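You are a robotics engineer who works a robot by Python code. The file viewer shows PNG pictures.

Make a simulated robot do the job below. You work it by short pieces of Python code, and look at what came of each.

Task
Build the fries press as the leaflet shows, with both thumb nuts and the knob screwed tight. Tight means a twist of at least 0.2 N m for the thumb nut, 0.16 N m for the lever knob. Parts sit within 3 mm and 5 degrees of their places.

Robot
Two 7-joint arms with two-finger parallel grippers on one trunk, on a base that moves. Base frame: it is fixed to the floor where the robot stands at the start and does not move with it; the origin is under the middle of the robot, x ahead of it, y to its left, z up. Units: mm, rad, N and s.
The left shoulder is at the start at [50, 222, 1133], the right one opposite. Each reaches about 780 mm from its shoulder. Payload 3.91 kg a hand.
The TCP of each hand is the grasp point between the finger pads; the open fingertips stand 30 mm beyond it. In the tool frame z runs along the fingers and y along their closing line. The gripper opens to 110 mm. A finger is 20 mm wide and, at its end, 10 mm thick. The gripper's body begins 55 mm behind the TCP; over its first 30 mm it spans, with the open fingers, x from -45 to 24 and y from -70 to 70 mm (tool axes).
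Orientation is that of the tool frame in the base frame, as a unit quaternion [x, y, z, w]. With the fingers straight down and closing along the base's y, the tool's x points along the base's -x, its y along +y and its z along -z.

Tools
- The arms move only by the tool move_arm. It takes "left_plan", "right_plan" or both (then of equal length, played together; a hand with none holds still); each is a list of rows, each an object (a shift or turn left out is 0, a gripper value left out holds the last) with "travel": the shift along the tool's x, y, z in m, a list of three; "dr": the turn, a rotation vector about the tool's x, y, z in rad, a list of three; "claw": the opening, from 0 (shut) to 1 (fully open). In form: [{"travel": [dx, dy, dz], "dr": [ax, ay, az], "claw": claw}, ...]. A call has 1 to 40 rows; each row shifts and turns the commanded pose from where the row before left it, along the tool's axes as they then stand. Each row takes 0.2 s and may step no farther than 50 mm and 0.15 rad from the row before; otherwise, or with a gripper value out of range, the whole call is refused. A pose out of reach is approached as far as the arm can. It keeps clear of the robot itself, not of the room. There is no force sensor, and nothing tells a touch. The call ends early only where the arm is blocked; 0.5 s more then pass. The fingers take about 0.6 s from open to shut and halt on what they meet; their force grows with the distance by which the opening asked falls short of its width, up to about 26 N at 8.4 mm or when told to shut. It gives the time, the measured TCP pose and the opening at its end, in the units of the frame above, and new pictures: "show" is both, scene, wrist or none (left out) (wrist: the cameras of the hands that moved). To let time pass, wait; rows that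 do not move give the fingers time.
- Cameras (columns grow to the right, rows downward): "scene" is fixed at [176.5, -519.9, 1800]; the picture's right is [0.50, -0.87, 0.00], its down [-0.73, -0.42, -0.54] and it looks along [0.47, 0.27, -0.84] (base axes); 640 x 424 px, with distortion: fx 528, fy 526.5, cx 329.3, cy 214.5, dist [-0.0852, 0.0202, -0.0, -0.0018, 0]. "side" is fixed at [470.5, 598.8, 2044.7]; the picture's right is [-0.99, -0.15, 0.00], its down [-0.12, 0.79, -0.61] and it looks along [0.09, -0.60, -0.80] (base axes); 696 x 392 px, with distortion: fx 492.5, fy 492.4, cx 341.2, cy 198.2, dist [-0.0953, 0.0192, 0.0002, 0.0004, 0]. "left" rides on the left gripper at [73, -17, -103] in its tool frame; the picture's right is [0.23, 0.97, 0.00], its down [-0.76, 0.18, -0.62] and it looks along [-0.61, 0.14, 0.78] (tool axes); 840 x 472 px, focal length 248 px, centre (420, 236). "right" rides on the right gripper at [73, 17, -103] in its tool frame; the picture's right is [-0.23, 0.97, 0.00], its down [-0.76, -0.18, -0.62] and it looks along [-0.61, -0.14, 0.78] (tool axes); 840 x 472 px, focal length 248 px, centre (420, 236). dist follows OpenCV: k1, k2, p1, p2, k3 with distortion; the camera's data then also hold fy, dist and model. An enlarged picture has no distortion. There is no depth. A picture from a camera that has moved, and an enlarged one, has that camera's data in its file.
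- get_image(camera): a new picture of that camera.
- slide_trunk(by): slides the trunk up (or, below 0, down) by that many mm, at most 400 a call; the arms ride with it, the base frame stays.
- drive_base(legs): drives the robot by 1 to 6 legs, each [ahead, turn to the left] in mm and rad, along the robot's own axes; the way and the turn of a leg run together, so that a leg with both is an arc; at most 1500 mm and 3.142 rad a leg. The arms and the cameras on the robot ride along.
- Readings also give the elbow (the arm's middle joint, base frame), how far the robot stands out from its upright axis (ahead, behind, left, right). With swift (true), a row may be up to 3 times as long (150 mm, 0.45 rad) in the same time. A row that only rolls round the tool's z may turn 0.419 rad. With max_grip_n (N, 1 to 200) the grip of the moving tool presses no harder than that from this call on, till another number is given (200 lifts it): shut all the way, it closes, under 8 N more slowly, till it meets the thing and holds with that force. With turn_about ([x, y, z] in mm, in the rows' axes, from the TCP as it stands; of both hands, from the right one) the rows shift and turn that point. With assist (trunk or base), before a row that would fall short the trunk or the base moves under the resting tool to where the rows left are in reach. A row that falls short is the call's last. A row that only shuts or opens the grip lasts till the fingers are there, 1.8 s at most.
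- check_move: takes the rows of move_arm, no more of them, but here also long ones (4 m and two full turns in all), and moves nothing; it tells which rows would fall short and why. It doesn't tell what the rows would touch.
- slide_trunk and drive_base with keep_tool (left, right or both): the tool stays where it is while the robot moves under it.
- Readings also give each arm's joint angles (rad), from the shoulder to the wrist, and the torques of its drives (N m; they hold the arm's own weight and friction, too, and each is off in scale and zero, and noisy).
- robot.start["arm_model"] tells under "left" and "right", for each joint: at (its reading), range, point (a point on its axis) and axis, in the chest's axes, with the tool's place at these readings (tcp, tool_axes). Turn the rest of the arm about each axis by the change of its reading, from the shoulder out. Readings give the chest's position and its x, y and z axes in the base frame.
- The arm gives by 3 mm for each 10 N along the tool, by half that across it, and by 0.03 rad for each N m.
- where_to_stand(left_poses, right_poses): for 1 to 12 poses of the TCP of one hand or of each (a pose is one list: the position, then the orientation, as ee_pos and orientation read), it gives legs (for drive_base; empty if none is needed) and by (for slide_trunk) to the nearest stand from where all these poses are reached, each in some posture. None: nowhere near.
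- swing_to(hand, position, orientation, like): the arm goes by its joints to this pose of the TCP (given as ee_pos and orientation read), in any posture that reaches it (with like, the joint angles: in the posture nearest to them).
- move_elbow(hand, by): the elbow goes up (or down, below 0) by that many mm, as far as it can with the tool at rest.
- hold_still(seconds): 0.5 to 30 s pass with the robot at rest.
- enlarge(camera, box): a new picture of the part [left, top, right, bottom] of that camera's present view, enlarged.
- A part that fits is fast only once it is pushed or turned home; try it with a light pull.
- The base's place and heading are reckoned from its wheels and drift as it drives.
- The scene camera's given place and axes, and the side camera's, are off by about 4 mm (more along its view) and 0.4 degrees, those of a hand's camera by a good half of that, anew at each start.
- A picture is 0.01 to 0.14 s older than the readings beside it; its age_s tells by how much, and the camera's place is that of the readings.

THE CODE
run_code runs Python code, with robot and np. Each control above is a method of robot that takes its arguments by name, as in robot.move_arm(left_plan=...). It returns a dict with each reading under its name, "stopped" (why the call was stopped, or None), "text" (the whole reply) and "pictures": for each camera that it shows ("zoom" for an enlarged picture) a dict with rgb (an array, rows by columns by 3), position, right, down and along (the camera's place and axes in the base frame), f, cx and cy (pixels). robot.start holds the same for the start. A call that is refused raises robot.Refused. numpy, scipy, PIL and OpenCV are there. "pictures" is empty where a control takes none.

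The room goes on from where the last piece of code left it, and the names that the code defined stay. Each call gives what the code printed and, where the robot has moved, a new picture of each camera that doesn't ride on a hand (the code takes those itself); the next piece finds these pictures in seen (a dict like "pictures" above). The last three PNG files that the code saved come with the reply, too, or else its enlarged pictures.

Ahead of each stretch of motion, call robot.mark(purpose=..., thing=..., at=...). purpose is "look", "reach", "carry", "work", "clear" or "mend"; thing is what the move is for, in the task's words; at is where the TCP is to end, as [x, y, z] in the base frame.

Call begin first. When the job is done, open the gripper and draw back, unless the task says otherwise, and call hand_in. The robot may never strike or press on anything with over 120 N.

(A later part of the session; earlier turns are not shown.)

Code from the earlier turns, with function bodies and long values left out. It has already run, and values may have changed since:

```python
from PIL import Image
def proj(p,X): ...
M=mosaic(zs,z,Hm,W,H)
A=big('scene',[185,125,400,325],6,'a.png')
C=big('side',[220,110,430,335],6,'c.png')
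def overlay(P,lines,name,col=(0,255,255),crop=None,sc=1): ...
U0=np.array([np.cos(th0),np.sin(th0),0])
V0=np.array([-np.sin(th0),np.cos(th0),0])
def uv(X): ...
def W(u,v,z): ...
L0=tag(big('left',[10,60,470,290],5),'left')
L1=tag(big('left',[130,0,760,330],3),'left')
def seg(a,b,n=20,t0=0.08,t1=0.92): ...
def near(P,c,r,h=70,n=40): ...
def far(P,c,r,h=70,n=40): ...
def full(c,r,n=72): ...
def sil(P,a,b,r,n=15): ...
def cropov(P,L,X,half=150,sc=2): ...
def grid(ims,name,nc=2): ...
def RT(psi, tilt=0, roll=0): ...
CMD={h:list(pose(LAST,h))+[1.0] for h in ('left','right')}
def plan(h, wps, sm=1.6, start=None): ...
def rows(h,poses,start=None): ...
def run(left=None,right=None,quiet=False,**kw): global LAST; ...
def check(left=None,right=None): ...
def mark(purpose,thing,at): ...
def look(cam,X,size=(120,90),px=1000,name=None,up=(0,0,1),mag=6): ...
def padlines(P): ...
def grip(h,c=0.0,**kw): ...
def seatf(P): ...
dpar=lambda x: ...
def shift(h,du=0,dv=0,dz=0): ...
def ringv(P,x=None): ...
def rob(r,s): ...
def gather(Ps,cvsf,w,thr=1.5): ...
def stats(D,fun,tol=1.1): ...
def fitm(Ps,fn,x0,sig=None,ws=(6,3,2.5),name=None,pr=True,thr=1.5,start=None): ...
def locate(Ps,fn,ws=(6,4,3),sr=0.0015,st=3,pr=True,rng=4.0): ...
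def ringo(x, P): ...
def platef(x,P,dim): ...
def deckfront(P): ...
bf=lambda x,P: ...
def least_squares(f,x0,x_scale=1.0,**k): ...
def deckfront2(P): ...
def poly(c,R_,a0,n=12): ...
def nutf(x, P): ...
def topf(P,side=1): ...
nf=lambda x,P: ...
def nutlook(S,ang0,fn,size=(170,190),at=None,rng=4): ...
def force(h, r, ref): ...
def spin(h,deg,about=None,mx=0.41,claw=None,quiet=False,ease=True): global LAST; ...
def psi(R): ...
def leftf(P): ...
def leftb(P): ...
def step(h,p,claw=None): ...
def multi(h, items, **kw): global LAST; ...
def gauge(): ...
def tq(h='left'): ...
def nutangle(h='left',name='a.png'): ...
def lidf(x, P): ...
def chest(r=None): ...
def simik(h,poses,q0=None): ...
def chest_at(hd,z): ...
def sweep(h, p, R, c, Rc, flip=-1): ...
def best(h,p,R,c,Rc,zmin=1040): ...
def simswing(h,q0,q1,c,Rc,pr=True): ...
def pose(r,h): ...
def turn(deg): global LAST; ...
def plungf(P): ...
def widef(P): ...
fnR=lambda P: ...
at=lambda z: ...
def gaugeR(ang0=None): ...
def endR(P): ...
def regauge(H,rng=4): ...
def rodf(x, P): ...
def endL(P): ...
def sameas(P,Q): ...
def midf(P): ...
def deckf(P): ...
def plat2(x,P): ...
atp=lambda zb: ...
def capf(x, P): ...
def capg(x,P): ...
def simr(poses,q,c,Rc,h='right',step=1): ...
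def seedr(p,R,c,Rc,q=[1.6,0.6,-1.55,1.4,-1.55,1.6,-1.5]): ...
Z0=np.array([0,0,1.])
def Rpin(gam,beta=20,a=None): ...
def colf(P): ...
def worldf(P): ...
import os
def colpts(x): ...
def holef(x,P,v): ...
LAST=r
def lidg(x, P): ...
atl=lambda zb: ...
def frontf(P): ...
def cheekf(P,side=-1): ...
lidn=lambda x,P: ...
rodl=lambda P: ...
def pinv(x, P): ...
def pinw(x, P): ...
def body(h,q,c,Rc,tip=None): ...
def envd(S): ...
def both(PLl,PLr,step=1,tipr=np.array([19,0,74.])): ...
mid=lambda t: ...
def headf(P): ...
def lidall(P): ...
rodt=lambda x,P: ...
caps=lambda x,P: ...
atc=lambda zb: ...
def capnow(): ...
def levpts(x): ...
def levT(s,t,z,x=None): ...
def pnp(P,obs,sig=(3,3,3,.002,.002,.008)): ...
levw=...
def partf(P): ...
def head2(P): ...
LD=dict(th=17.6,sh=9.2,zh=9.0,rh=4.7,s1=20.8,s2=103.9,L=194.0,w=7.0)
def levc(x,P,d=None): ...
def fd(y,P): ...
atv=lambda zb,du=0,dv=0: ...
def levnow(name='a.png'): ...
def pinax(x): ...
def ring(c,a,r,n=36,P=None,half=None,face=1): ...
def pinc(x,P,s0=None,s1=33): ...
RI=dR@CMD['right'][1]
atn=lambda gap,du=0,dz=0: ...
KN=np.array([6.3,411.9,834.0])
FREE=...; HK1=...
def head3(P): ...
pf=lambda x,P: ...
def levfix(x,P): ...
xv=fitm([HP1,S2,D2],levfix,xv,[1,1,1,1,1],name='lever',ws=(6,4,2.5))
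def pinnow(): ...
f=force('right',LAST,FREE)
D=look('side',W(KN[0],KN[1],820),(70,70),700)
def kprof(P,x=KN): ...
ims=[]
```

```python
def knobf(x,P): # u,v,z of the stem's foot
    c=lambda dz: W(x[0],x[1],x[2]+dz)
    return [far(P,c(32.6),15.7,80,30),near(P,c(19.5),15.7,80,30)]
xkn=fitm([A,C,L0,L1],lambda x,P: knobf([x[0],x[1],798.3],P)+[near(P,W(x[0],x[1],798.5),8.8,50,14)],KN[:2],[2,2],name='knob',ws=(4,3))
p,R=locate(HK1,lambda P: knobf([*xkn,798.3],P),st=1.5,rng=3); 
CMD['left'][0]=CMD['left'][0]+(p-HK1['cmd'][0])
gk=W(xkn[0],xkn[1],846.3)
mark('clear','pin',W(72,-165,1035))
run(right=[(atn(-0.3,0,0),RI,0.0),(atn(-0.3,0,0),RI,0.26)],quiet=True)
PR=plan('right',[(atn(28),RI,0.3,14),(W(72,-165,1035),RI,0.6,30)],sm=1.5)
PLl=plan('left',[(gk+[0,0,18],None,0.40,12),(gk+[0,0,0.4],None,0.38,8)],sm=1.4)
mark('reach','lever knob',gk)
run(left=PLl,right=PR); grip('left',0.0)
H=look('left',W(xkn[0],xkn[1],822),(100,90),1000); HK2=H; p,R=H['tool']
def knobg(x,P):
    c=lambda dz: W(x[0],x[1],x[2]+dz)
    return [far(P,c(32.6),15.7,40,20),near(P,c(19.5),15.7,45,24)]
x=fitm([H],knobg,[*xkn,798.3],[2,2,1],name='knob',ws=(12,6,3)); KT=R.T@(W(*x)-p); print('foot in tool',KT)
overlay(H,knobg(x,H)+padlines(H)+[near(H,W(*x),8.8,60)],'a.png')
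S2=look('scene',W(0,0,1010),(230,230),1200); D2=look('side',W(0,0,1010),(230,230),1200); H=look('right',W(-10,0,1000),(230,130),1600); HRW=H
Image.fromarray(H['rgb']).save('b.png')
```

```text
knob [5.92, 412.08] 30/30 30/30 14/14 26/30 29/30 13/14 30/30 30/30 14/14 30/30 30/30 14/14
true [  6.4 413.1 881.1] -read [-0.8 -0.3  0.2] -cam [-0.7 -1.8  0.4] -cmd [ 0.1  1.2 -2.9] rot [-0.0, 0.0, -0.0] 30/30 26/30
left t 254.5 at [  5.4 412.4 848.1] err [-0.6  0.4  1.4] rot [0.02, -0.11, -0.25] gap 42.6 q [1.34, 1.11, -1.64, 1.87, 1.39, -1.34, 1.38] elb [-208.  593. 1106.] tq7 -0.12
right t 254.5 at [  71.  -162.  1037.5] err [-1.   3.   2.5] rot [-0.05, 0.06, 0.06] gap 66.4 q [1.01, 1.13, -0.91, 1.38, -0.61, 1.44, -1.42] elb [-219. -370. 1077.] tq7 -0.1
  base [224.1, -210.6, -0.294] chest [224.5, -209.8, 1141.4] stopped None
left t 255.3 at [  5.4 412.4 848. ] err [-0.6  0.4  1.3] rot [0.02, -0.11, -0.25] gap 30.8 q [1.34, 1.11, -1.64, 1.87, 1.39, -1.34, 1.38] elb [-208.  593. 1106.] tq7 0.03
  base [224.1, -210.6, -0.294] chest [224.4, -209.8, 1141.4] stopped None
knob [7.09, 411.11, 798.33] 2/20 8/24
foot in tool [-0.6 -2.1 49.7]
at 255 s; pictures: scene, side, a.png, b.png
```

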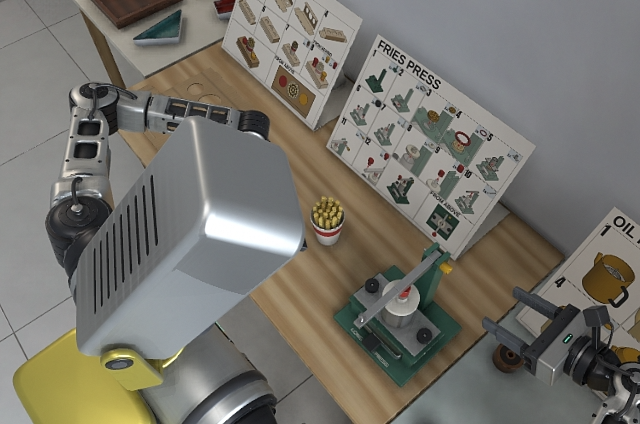

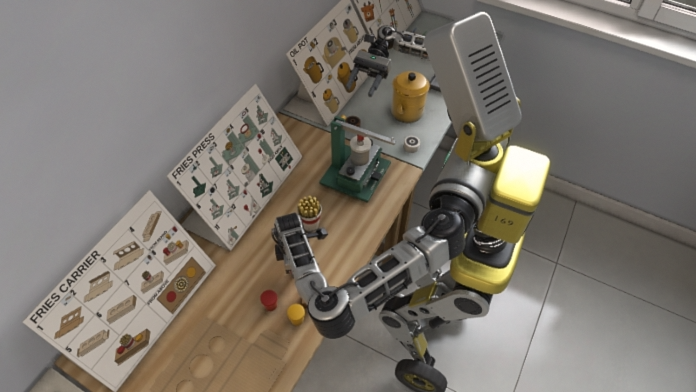

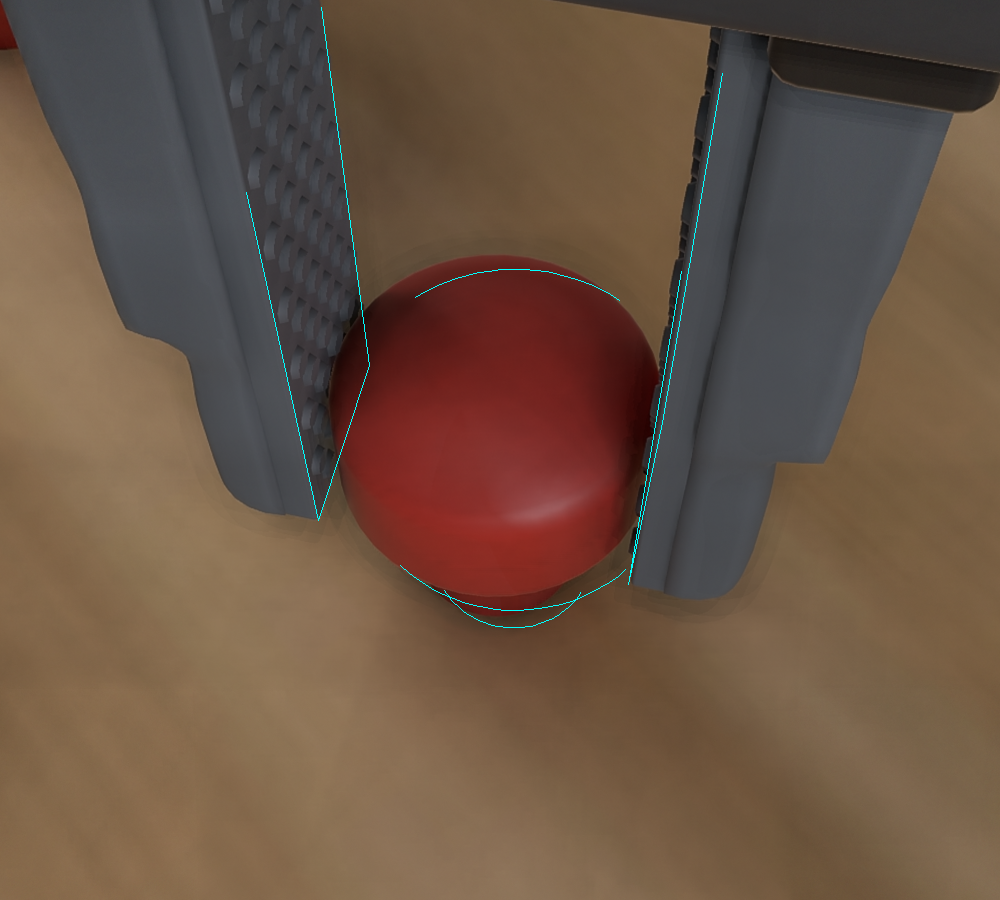

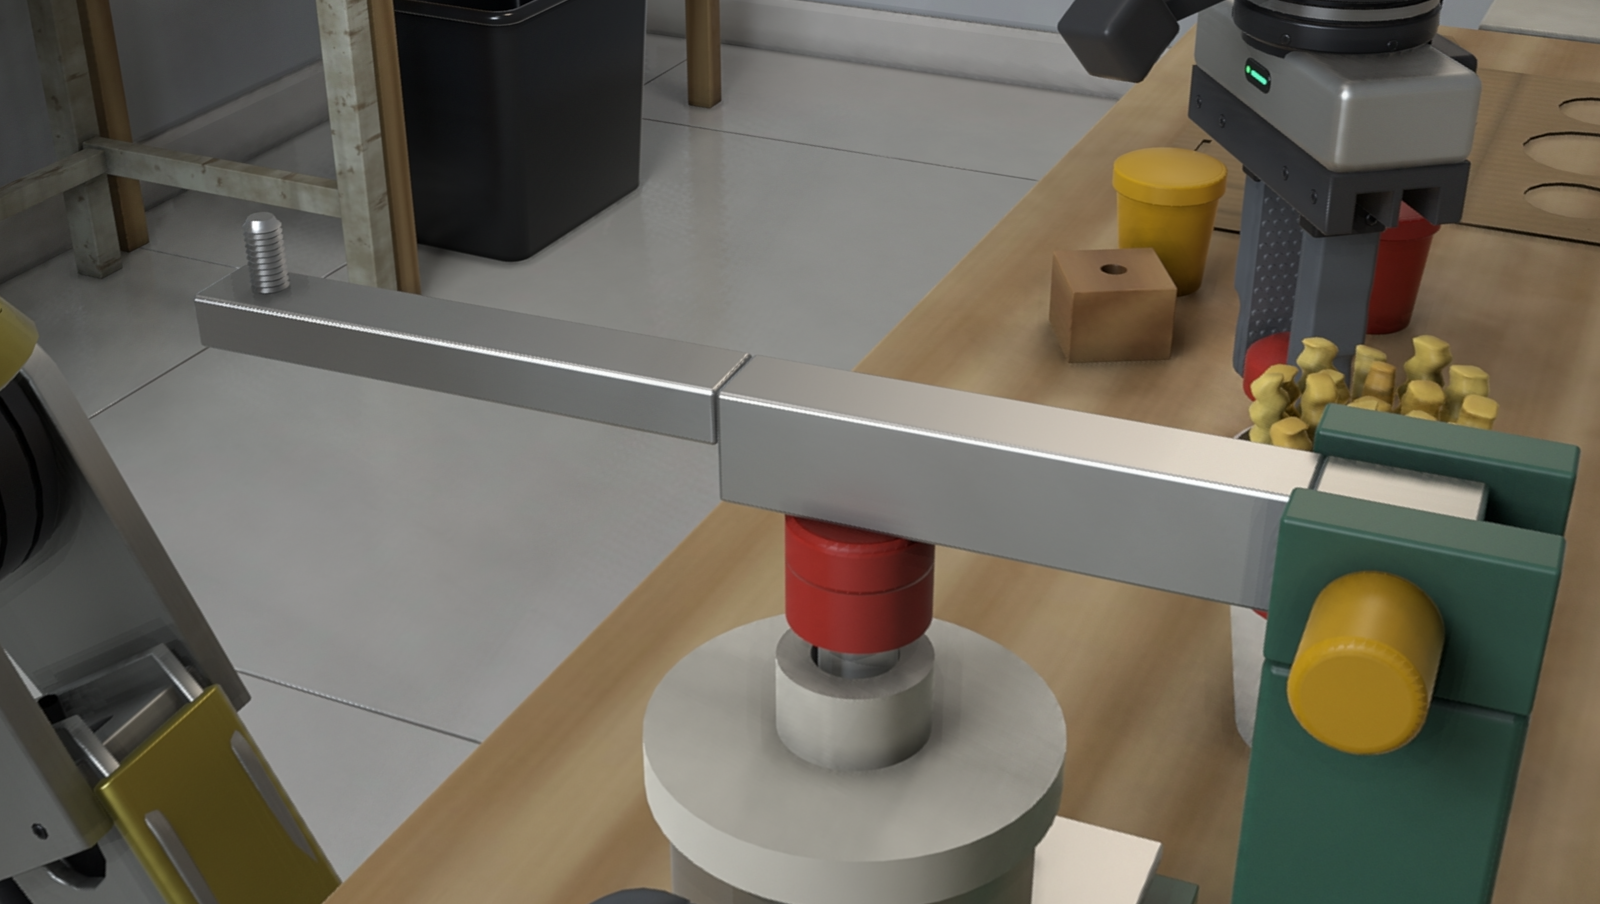

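```python
p,R=HK2['tool']; x0=uv(p+R@np.array([-1.5,0.2,49.3]))
kg=lambda x,P: knobg(x,P)+[near(P,W(x[0],x[1],x[2]+0.3),8.8,35,12)]
x=fitm([HK2],kg,x0,[2,2,1],name='knob',ws=(14,8,4,3)); KT=R.T@(W(*x)-p); print('foot in tool',KT)
overlay(HK2,kg(x,HK2),'a.png',crop=[280,200,720,680],sc=1.5)
locate(HRW,lambda P: head3(P)[1:4]+lidall(P),sr=0.004)
xv=fitm([HRW,S2,D2],levfix,xv,[1,1,1,1,1],name='lever',ws=(6,4,2.5)); st0=uv(levw(xv,184.3,0,0)); print('hole',uv(levw(xv,LD['sh'],0,-LD['zh'])),'stud',st0)
Sz=look('scene',W(*st0),(50,50),600); Dz=look('side',W(*st0),(50,50),600); Rz=look('right',W(*st0),(50,50),600); sameas(Rz,HRW)
studf=lambda x,P: sil(P,W(x[0],x[1],x[2]-9.5),W(x[0],x[1],x[2]-2),2.9,10)+[far(P,W(*x[:3]),2.0,40,8)]
xst=fitm([Sz,Dz,Rz],studf,st0+[0,0,12.2],[1,1,1],name='stud top',ws=(8,5,3))
grid([cropov(P,studf(xst,P),W(*st0),300,1) for P in (Sz,Dz,Rz)],'b.png',3)
```

```text
knob [6.32, 413.2, 799.29] 20/20 24/24 12/12
foot in tool [-1.1  0.1 48.7]
true [  71.2 -162.2 1035.4] -read [ 0.2 -0.1 -1.9] -cam [-0.5 -1.  -2.6] -cmd [-0.8  2.8  0.4] rot [0.04, -0.08, -0.08] 13/14 10/10 14/14 22/24 38/50 18/30
lever [83.67, 1.03, 1009.54, -0.05, -0.36] 1/30 13/20 2/8 30/30 10/10 26/30 30/30 30/30 20/20 19/20 10/10 30/30 25/30
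hole [  75.2    1.  1000.9] stud [-100.6    1.2 1008.4]
stud top [-100.59, 1.18, 1020.91] 3/10 8/10 7/8 0/10 10/10 8/8 5/10 1/10 0/8
at 255 s; pictures: a.png, b.png
```

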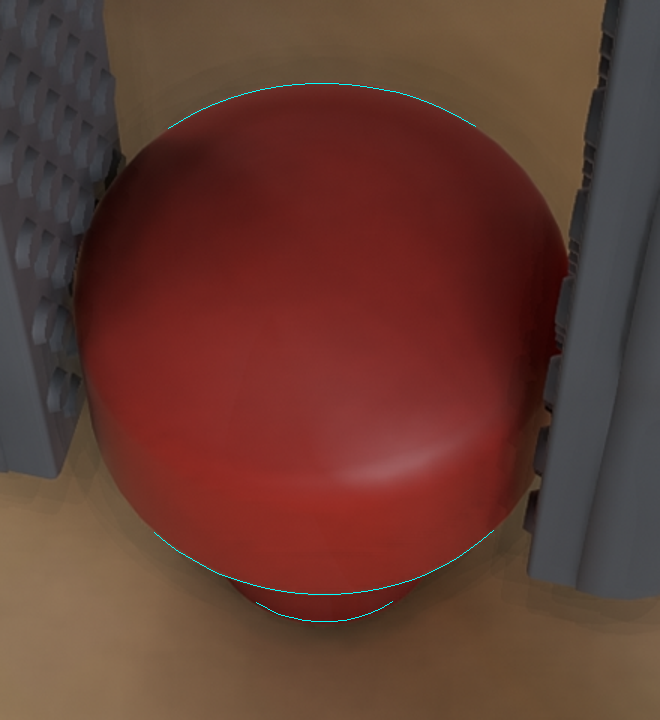

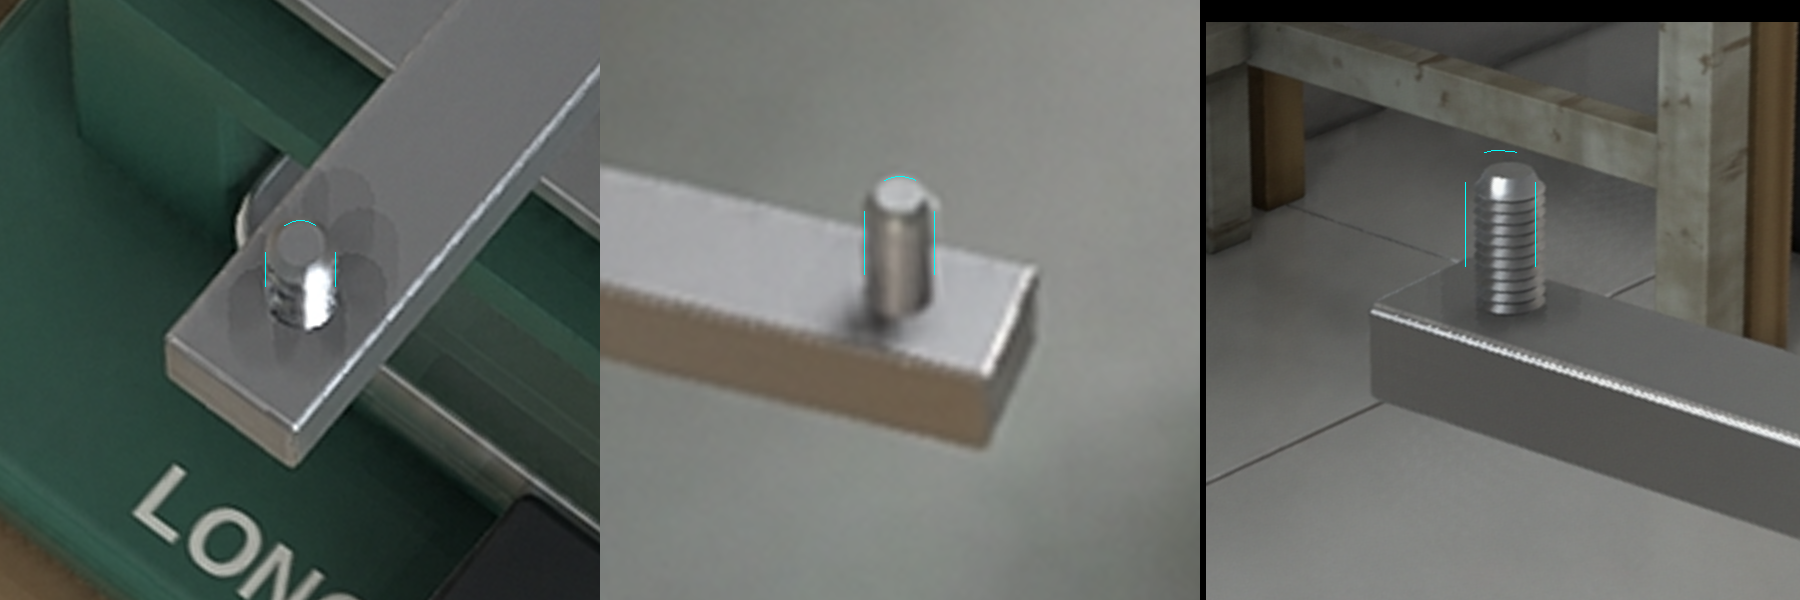

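```python
RK1=RT(70); atk=lambda zf,R=RK1,du=0,dv=0: W(xst[0]+du,xst[1]+dv,zf)-R@KT
PL=plan('left',[(shift('left',0,0,70),None,None,28),(W(-40,290,1030),RT(48),None,45),(W(-92,70,1088),RT(66),None,45),(atk(1035),RK1,None,32),(atk(1027),RK1,None,12)],sm=1.6)
both(PL,[tuple(CMD['right'])],step=2,tipr=None)
check(left=PL)
rr=rows('left',PL)+[{'travel':[0,0,0.016]}]+[{'dr':[0,0,0.4]}]*14
print(robot.check_move(left_plan=rr)['text'])
```

```text
0 L [  6. 412. 856.] [1.4, 1.1, -1.6, 1.9, 1.4, -1.4, 1.4] 0 ('fries', 62) R [  72. -165. 1035.] [1.0, 1.1, -0.9, 1.4, -0.6, 1.4, -1.4] 0 ('pot', 51) gap 328
2 L [  5. 409. 908.] [1.5, 1.1, -1.6, 1.9, 1.5, -1.5, 1.4] 0 ('fries', 76) R [  72. -165. 1035.] [1.0, 1.1, -0.9, 1.4, -0.6, 1.4, -1.4] 0 ('pot', 51) gap 328
4 L [-14. 358. 967.] [1.6, 1.1, -1.5, 2.0, 1.6, -1.6, 1.7] 0 ('fries', 56) R [  72. -165. 1035.] [1.0, 1.1, -0.9, 1.4, -0.6, 1.4, -1.4] 0 ('pot', 51) gap 328
6 L [ -38.  293. 1023.] [1.7, 0.9, -1.4, 2.1, 1.7, -1.7, 2.1] 0 ('fries', 71) R [  72. -165. 1035.] [1.0, 1.1, -0.9, 1.4, -0.6, 1.4, -1.4] 0 ('pot', 51) gap 328
8 L [ -59.  211. 1051.] [1.7, 0.6, -1.4, 2.1, 1.8, -1.7, 2.4] 0 ('fries', 105) R [  72. -165. 1035.] [1.0, 1.1, -0.9, 1.4, -0.6, 1.4, -1.4] 0 ('pot', 51) gap 273
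10 L [ -79.  126. 1073.] [1.8, 0.3, -1.4, 1.9, 1.9, -1.7, 2.7] 0 ('barrel', 98) R [  72. -165. 1035.] [1.0, 1.1, -0.9, 1.4, -0.6, 1.4, -1.4] 0 ('pot', 51) gap 212
12 L [ -95.   49. 1087.] [1.9, 0.1, -1.4, 1.7, 1.9, -1.7, 2.9] 0 ('barrel', 76) R [  72. -165. 1035.] [1.0, 1.1, -0.9, 1.4, -0.6, 1.4, -1.4] 0 ('pot', 51) gap 173
14 L [-101.    1. 1079.] [1.9, -0.1, -1.4, 1.6, 1.9, -1.7, 3.0] 0 ('barrel', 73) R [  72. -165. 1035.] [1.0, 1.1, -0.9, 1.4, -0.6, 1.4, -1.4] 0 ('pot', 51) gap 150
15 L [-101.    0. 1076.] [1.9, -0.1, -1.4, 1.6, 1.9, -1.7, 3.0] 0 ('barrel', 70) R [  72. -165. 1035.] [1.0, 1.1, -0.9, 1.4, -0.6, 1.4, -1.4] 0 ('pot', 51) gap 149
16 rows: every row is in reach
every row is in reach
at 255 s; pictures: scene, side
```

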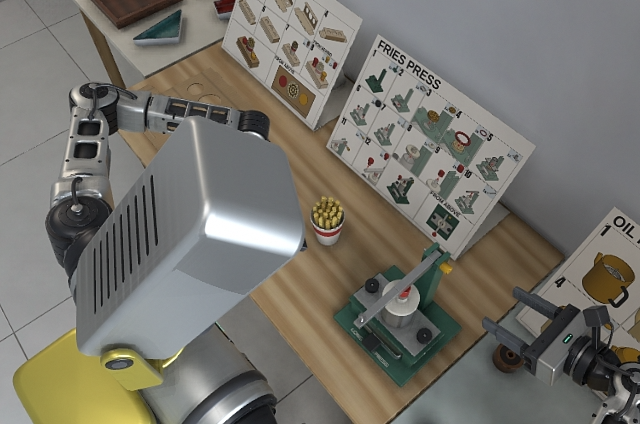

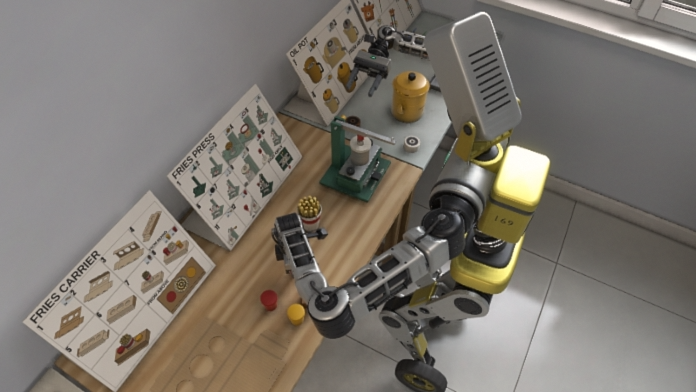

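```python
RK1=RT(58); atk=lambda zf,R=RK1,du=0,dv=0: W(xst[0]+du,xst[1]+dv,zf)-R@KT
PL=plan('left',[(shift('left',0,0,70),None,None,28),(W(-40,290,1030),RT(44),None,45),(W(-92,70,1088),RT(56),None,45),(atk(1035),RK1,None,32),(atk(1027),RK1,None,12)],sm=1.6)
mark('carry','lever knob',atk(1013))
run(left=PL); FREE=LAST
p,R=pose(LAST,'left'); f0=uv(p+R@KT); print('foot by reading',f0)
Hz=look('left',W(-85,0,1020),(130,110),1300); Sz=look('scene',W(-100,0,1035),(80,80),800); Dz=look('side',W(-100,0,1035),(80,80),800); Rz=look('right',W(-100,0,1035),(80,80),800)
kk=lambda x,P: [near(P,W(x[0],x[1],x[2]+0.3),8.8,70,16)]+sil(P,W(x[0],x[1],x[2]+1),W(x[0],x[1],x[2]+6),8.8,6)
lend=lambda P: [seg(levw(xv,s0,t0,z0),levw(xv,s1,t1,z1),10,0,1) for s0,t0,z0,s1,t1,z1 in ((150,7,0,194.3,7,0),(150,-7,0,194.3,-7,0),(194.3,-7,0,194.3,7,0))]
grid([cropov(P,kk(f0,P)+studf(xst,P)+lend(P),W(-100,0,1030),400,1) for P in (Hz,Sz,Dz,Rz)],'a.png')
```

```text
left t 258.9 at [-101.     1.1 1077.7] err [0.1 0.9 2. ] rot [-0.15, 0.07, -0.01] gap 30.8 q [1.89, -0.11, -1.42, 1.6, 1.89, -1.67, 2.75] elb [ -70.  286. 1230.] tq7 -0.08
  base [224.1, -210.6, -0.294] chest [224.4, -209.9, 1135.7] stopped None
foot by reading [-100.5    1.9 1029. ]
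at 259 s; pictures: scene, side, a.png
```

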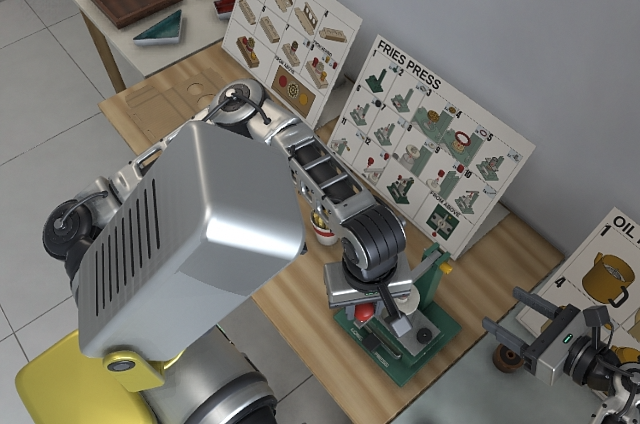

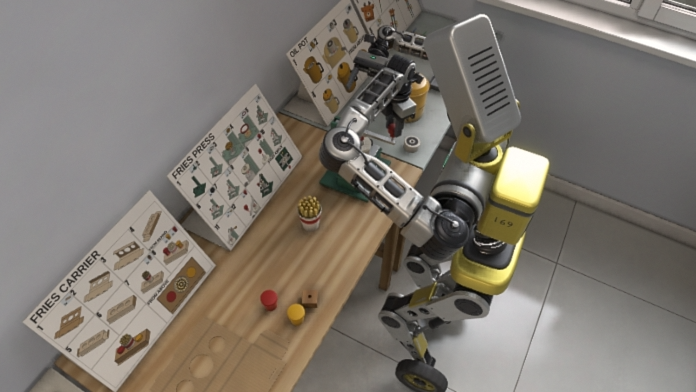

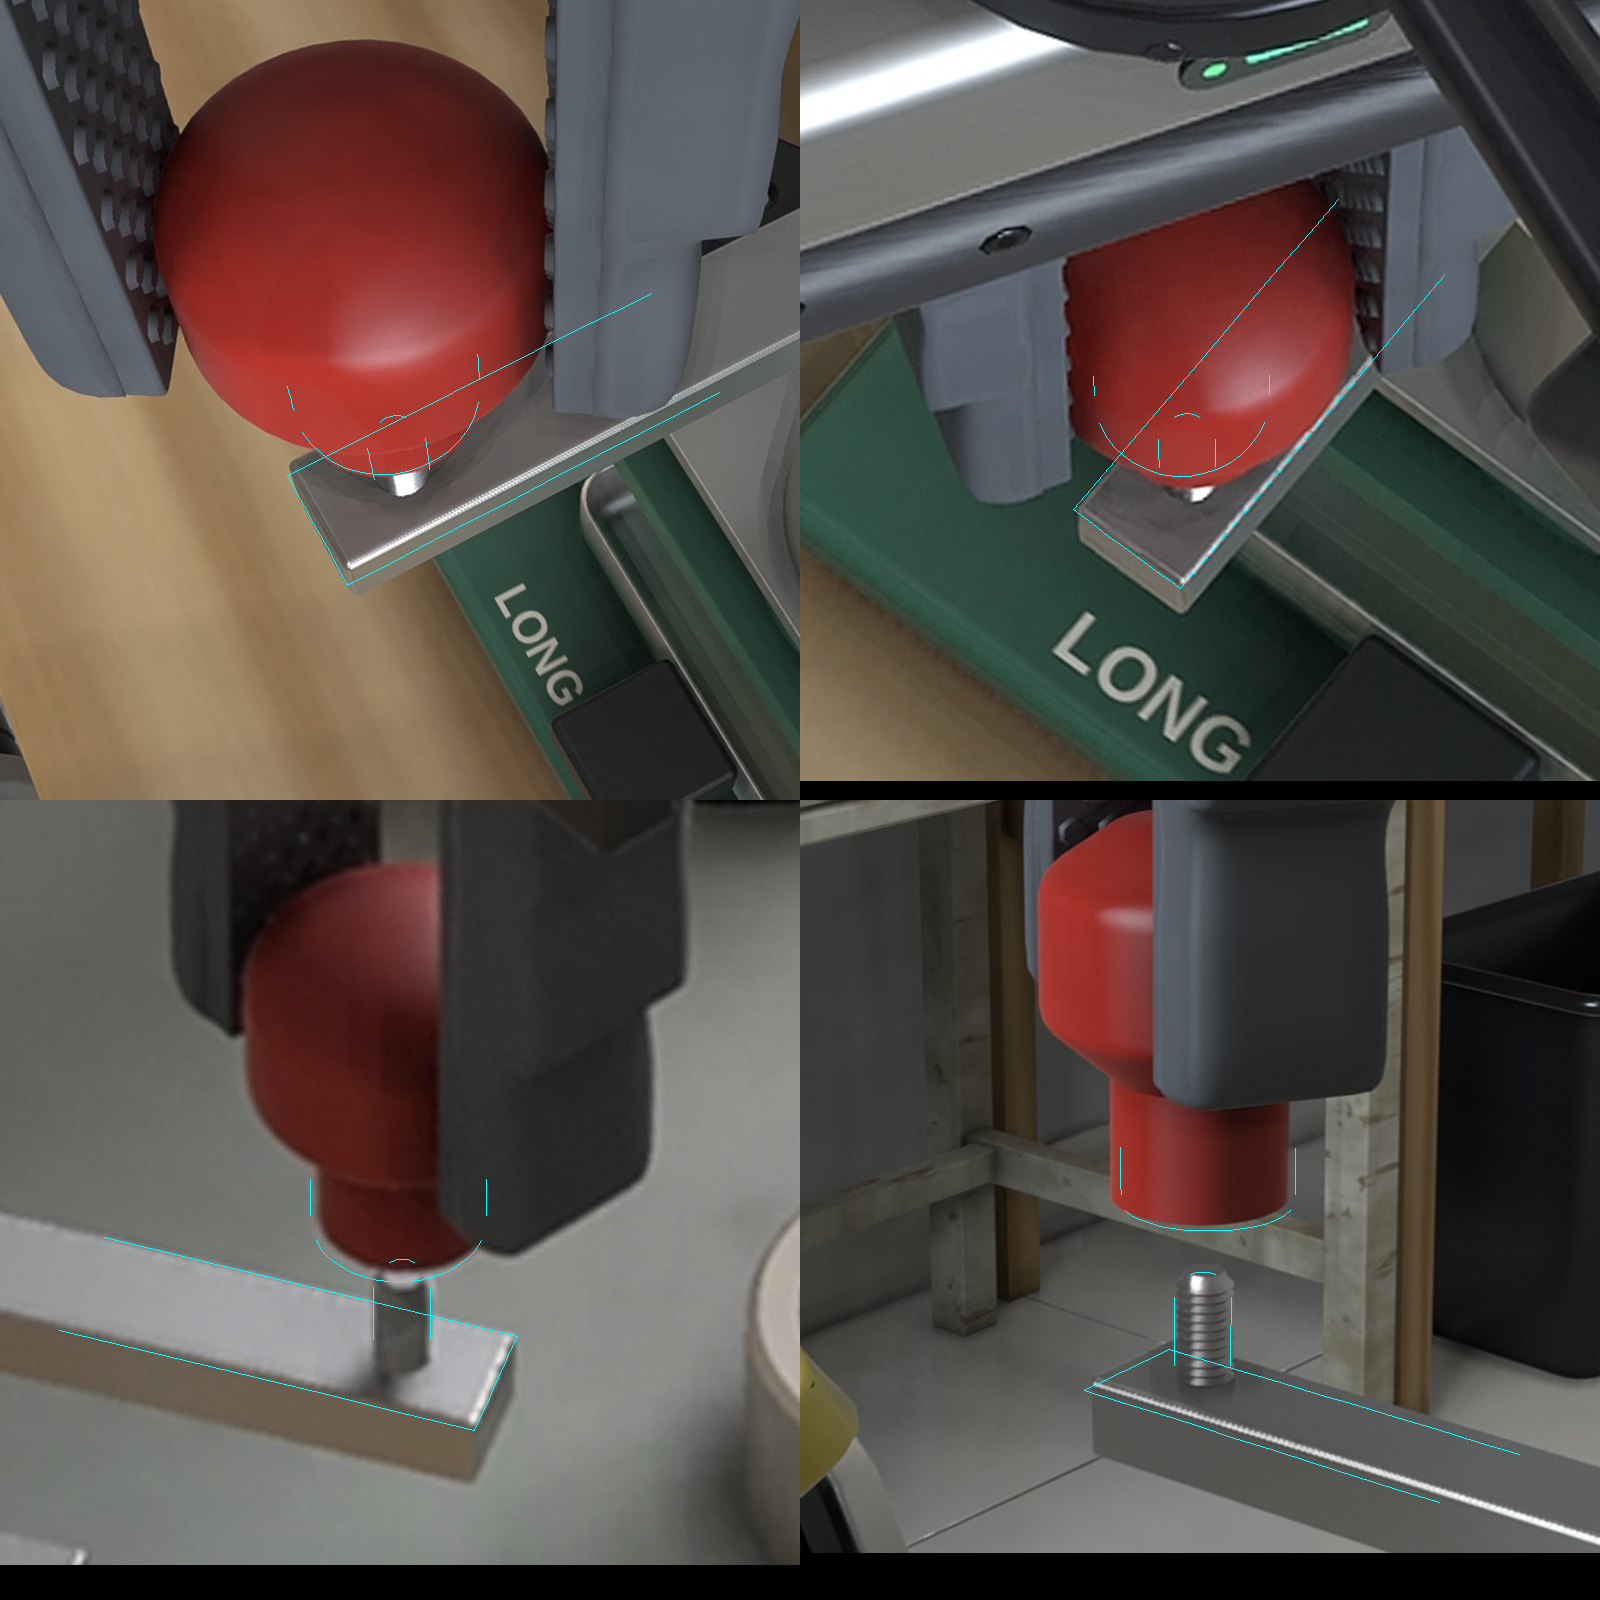

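```python
T=lambda s,t,z: levw(xv,s,t,z)
def lendR(P): return [seg(T(150,6.7,0),T(178,6.7,0),14),seg(T(150,-6.8,-8),T(193,-6.8,-8),16),seg(T(194.3,-6.8,-1),T(194.3,-6.8,-7),8)]+studf(xst,P)
def lendL(P): return [seg(T(170,-6.9,-7.9),T(193,-6.9,-7.9),16),seg(T(194.3,-6,-7.9),T(194.3,6,-7.9),12),seg(T(191,6.9,-.1),T(194,6.9,-.1),6),seg(T(110,6.9,-.1),T(135,6.9,-.1),12),seg(T(110,-6.9,-7.9),T(150,-6.9,-7.9),16)]
locate(Rz,lendR,st=1.5,rng=2); p,R=locate(Hz,lendL,st=1.5,rng=3); print('foot by the hand',uv(p+R@KT))
def kf(x,P):
    c=lambda dz: W(x[0],x[1],x[2]+dz); r=x[3]
    if P['cam']=='right': return [near(P,c(0.3),r-.2,70,16)]+sil(P,c(1.5),c(8),r,10)
    if P['cam']=='side': return [near(P,c(0.3),r-.2,45,16),sil(P,c(1.5),c(6),r,10)[0],sil(P,c(1.5),c(6),r,10)[1]]
    if P['cam']=='left': return knobg(x,P)+[near(P,c(0.3),r-.2,35,12)]
    return [near(P,c(19.5),15.7,45,24)]
xf=fitm([Rz,Dz,Hz,Sz],kf,[*(f0+[-0.3,-1,0.3]),8.9],[1,1,1,.3],name='knob foot',ws=(10,6,3)); print('minus stud',xf[:3]-xst,'in tool',R.T@(W(*xf[:3])-p))
grid([cropov(P,kf(xf,P)+{'left':lendL,'right':lendR}.get(P['cam'],lambda P: studf(xst,P))(P),W(-100,0,1030),400,1) for P in (Hz,Sz,Dz,Rz)],'a.png')
```

```text
true [  70.8 -162.2 1036.5] -read [-0.2 -0.  -0.9] -cam [-0.9 -1.1 -1.7] -cmd [-1.2  2.8  1.5] rot [-0.01, -0.01, 0.01] 0/14 14/16 0/8 7/10 8/10 8/8
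true [-101.4    0.1 1076.8] -read [-0.4 -1.  -0.9] -cam [-1.   0.4 -0.7] -cmd [-0.3 -0.1  1.1] rot [-0.0, 0.0, 0.01] 16/16 12/12 6/6 10/12 15/16
foot by the hand [-100.9    0.9 1028.1]
knob foot [-100.8, 0.46, 1028.98, 8.93] 14/16 10/10 10/10 16/16 0/10 10/10 13/20 11/24 4/12 14/24
minus stud [-0.2 -0.7  8.1] in tool [-0.8 -0.2 47.8]
at 259 s; pictures: a.png
```

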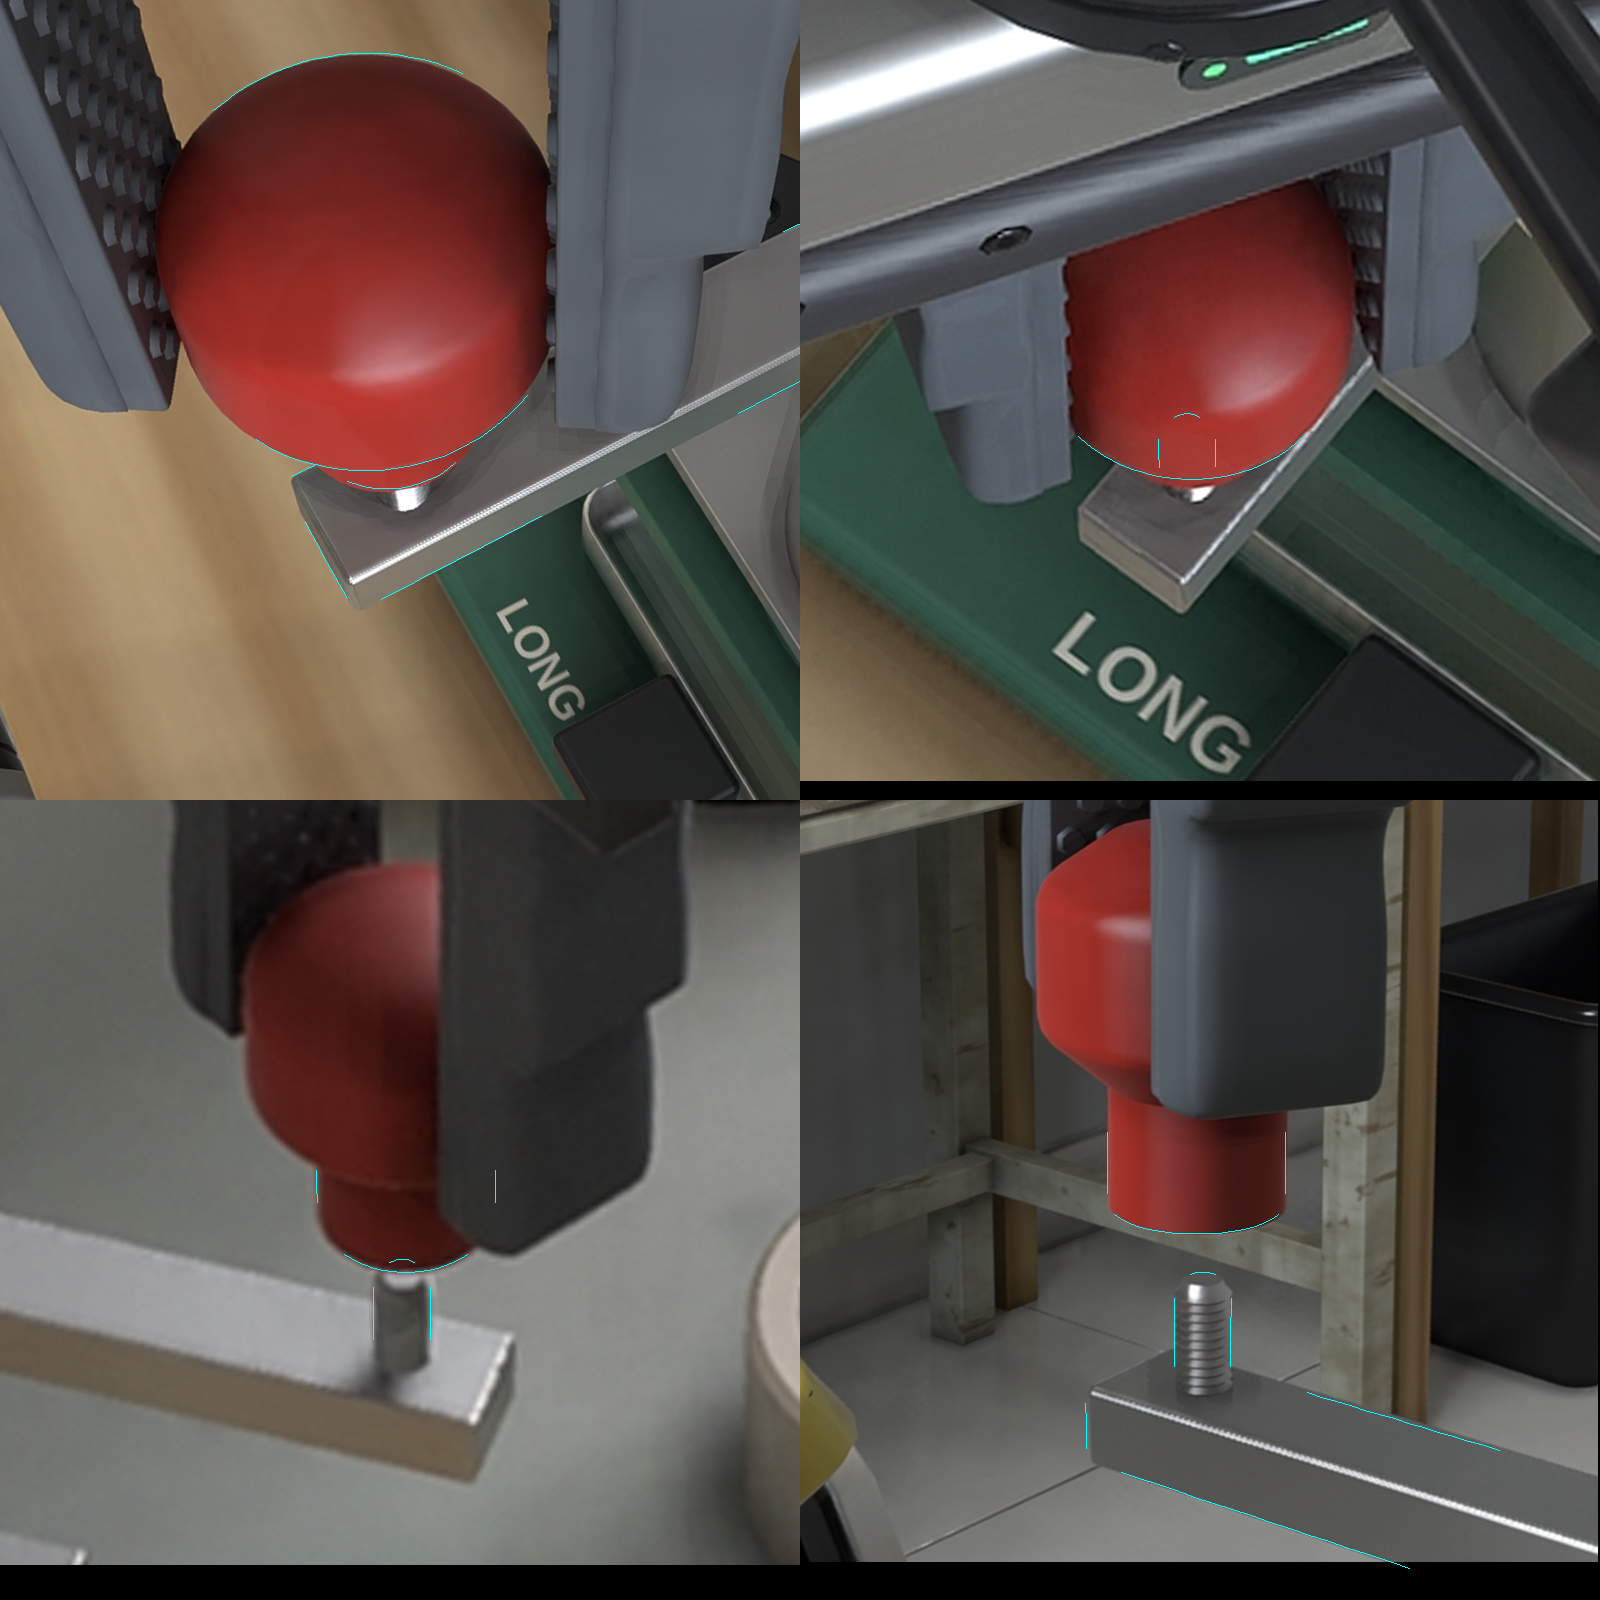

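```python
KT=np.array([-0.9,0.0,48.0]); RK1=CMD['left'][1]
CMD['left'][0]=W(*xf[:3])-RK1@KT
atk=lambda zf,du=0,dv=0: W(xst[0]+du,xst[1]+dv,zf)-RK1@KT
run(left=plan('left',[(atk(1024,0,-0.15),None,None,4),(atk(1015.5,0,-0.15),None,None,4)],sm=1.2)); print(force('left',LAST,FREE))
def knobnow(z0=1015,name='a.png',dz=0):
    Rz=look('right',W(-90,0,1015),(70,60),1000); Dz=look('side',W(-90,0,1015),(70,60),1000)
    Rw=look('right',W(30,0,990),(200,160),1500); locate(Rw,lambda P: head3(P)[1:4]+lidall(P),sr=0.002,pr=False); sameas(Rz,Rw)
    def both_(x,P): # lever end offset (3), knob foot over the lever's top, knob's sideways offset
        o=x[0]*U0+x[1]*V0+x[2]*Z0; foot=T(184.3,0,0)+o+Z0*x[3]+x[4]*(0.78*U0+0.62*V0)
        return [seg(T(150,6.7,0),T(166,6.7,0),12)+o*0.86,seg(T(150,-6.8,-8),T(193,-6.8,-8),16)+o,seg(T(194.0,-6.8,-1),T(194.0,-6.8,-7),8)+o,near(P,foot+Z0*0.3,8.75,70,20)]+sil(P,foot+Z0*1.5,foot+Z0*8,8.93,10)
    best_=None
    for dz_ in (dz,dz-1.5):
      for g in (z0-1008.4,z0-1008.4+1.5):
        x=fitm([Rz],both_,[0.8,0,dz_-0.7,g,0],[1.5,.01,3,3,.3],pr=False,ws=(14,8,4,3))
        D=gather([Rz],lambda P: both_(x,P),3); sc=sum(((np.abs(((proj(Rz,cv)-e)*n).sum(1))<1.5)&ok).sum() for cv,e,n,ok,P in D)
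        if best_ is None or sc>best_[0]: best_=(sc,x)
    x=best_[1]; print('lever end shift',np.round(x[:3],2).tolist(),'gap under the knob %.2f'%x[3],'side %.2f'%x[4],'score',best_[0])
    overlay(Rz,both_(x,Rz),'_1.png'); grid([np.array(Image.open('_1.png'))[:,:950],Dz['rgb'][:,:950]],name); os.remove('_1.png'); return x
x=knobnow(1015.5)
```

```text
left t 260.3 at [-100.4    2.  1063.2] err [ 0.6  1.7 -0.3] rot [-0.19, 0.18, -0.12] gap 30.8 q [1.87, -0.11, -1.44, 1.62, 1.87, -1.65, 2.76] elb [ -70.  284. 1224.] tq7 -0.05
  base [224.1, -210.6, -0.294] chest [224.4, -210.0, 1135.7] stopped None
[ 0.1 -0.1 -1.4]
lever end shift [0.99, 0.0, -0.84] gap under the knob 6.85 side -0.76 score 63
at 260 s; pictures: scene, side, a.png
```

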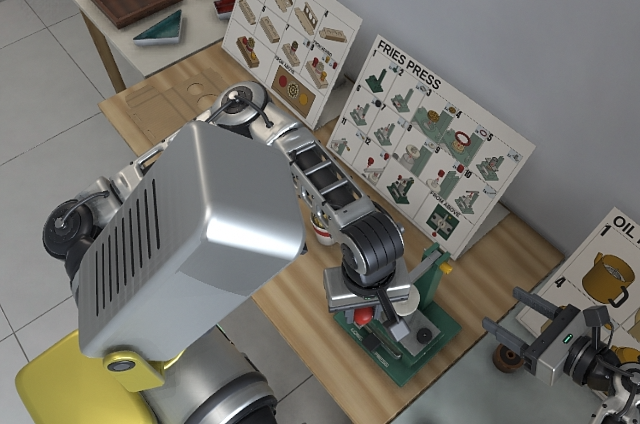

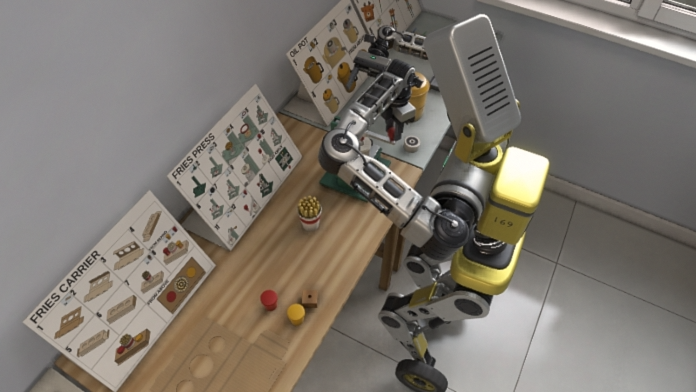

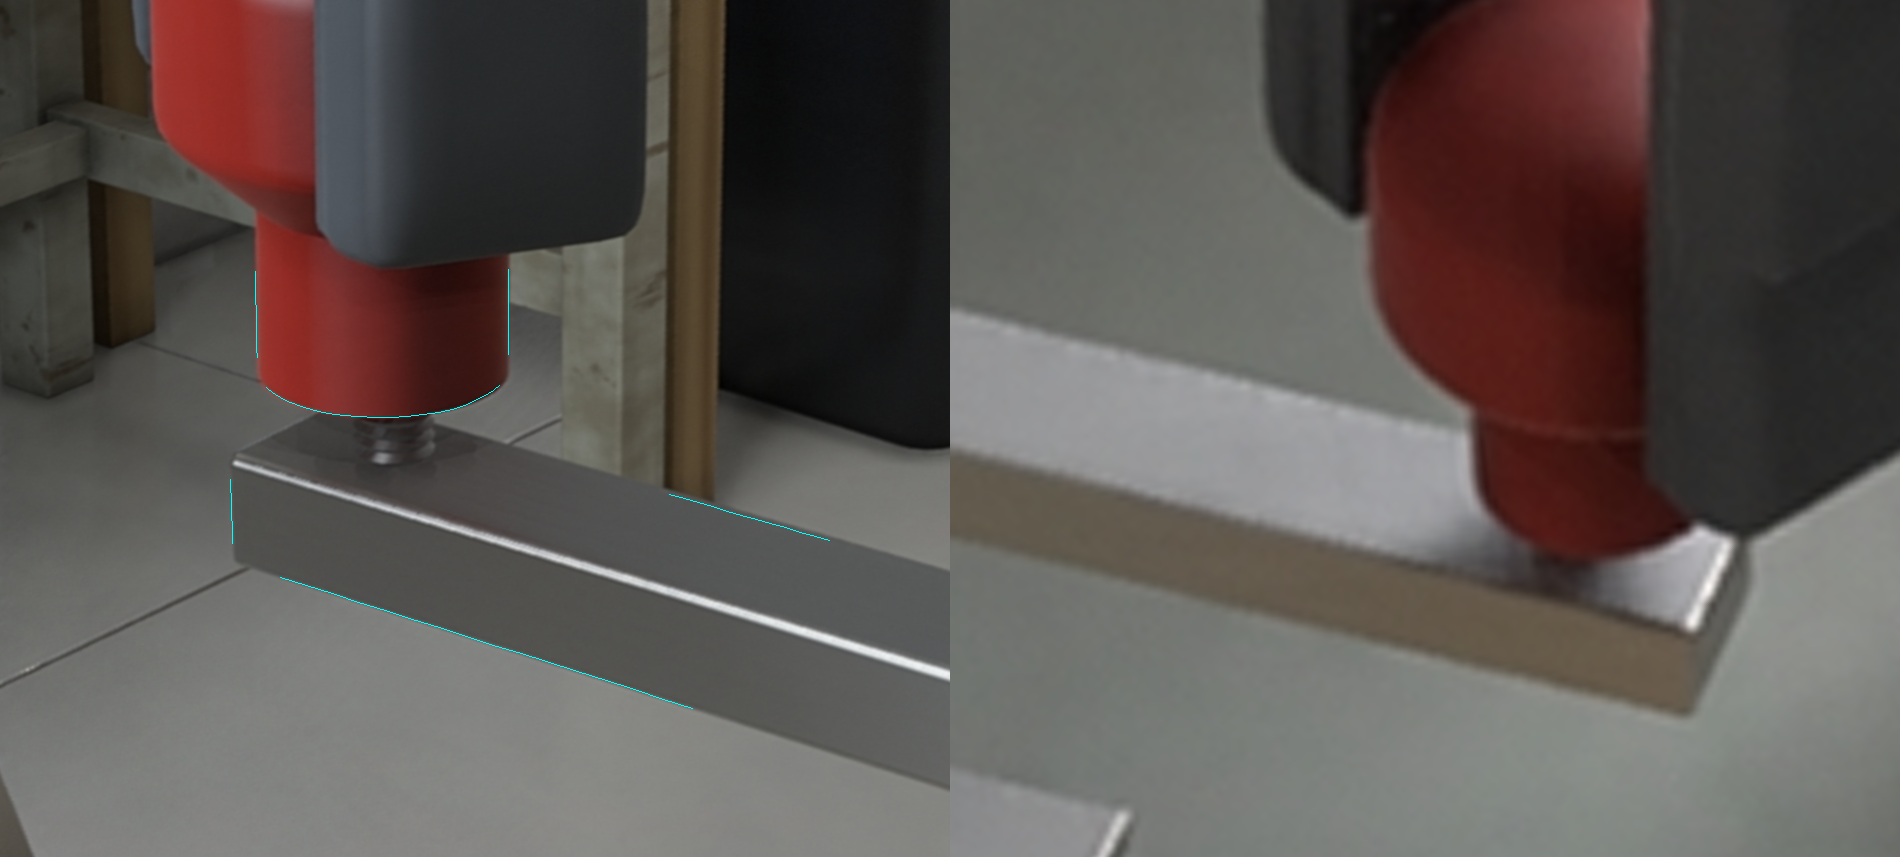

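```python
mark('work','lever knob',atk(1010))
run(left=plan('left',[(atk(1007.3,0.6,0),None,None,4)],sm=1.0)); print(force('left',LAST,FREE))
x=knobnow(1012.4,dz=-1)
S2=look('scene',W(40,0,1000),(150,150),900); Image.fromarray(S2['rgb']).save('b.png')
```

```text
left t 261.4 at [-103.1    0.1 1058.7] err [-2.6 -0.3  3.4] rot [-0.5, -0.31, -0.12] gap 30.8 q [1.88, -0.1, -1.46, 1.63, 1.88, -1.62, 2.76] elb [ -70.  289. 1226.] tq7 -0.02
  base [224.1, -210.6, -0.294] chest [224.8, -209.1, 1131.1] stopped None
[-1.1 -1.4  7.1]
lever end shift [0.77, 0.0, -2.26] gap under the knob 3.98 side -0.43 score 46
at 261 s; pictures: scene, side, a.png, b.png
```

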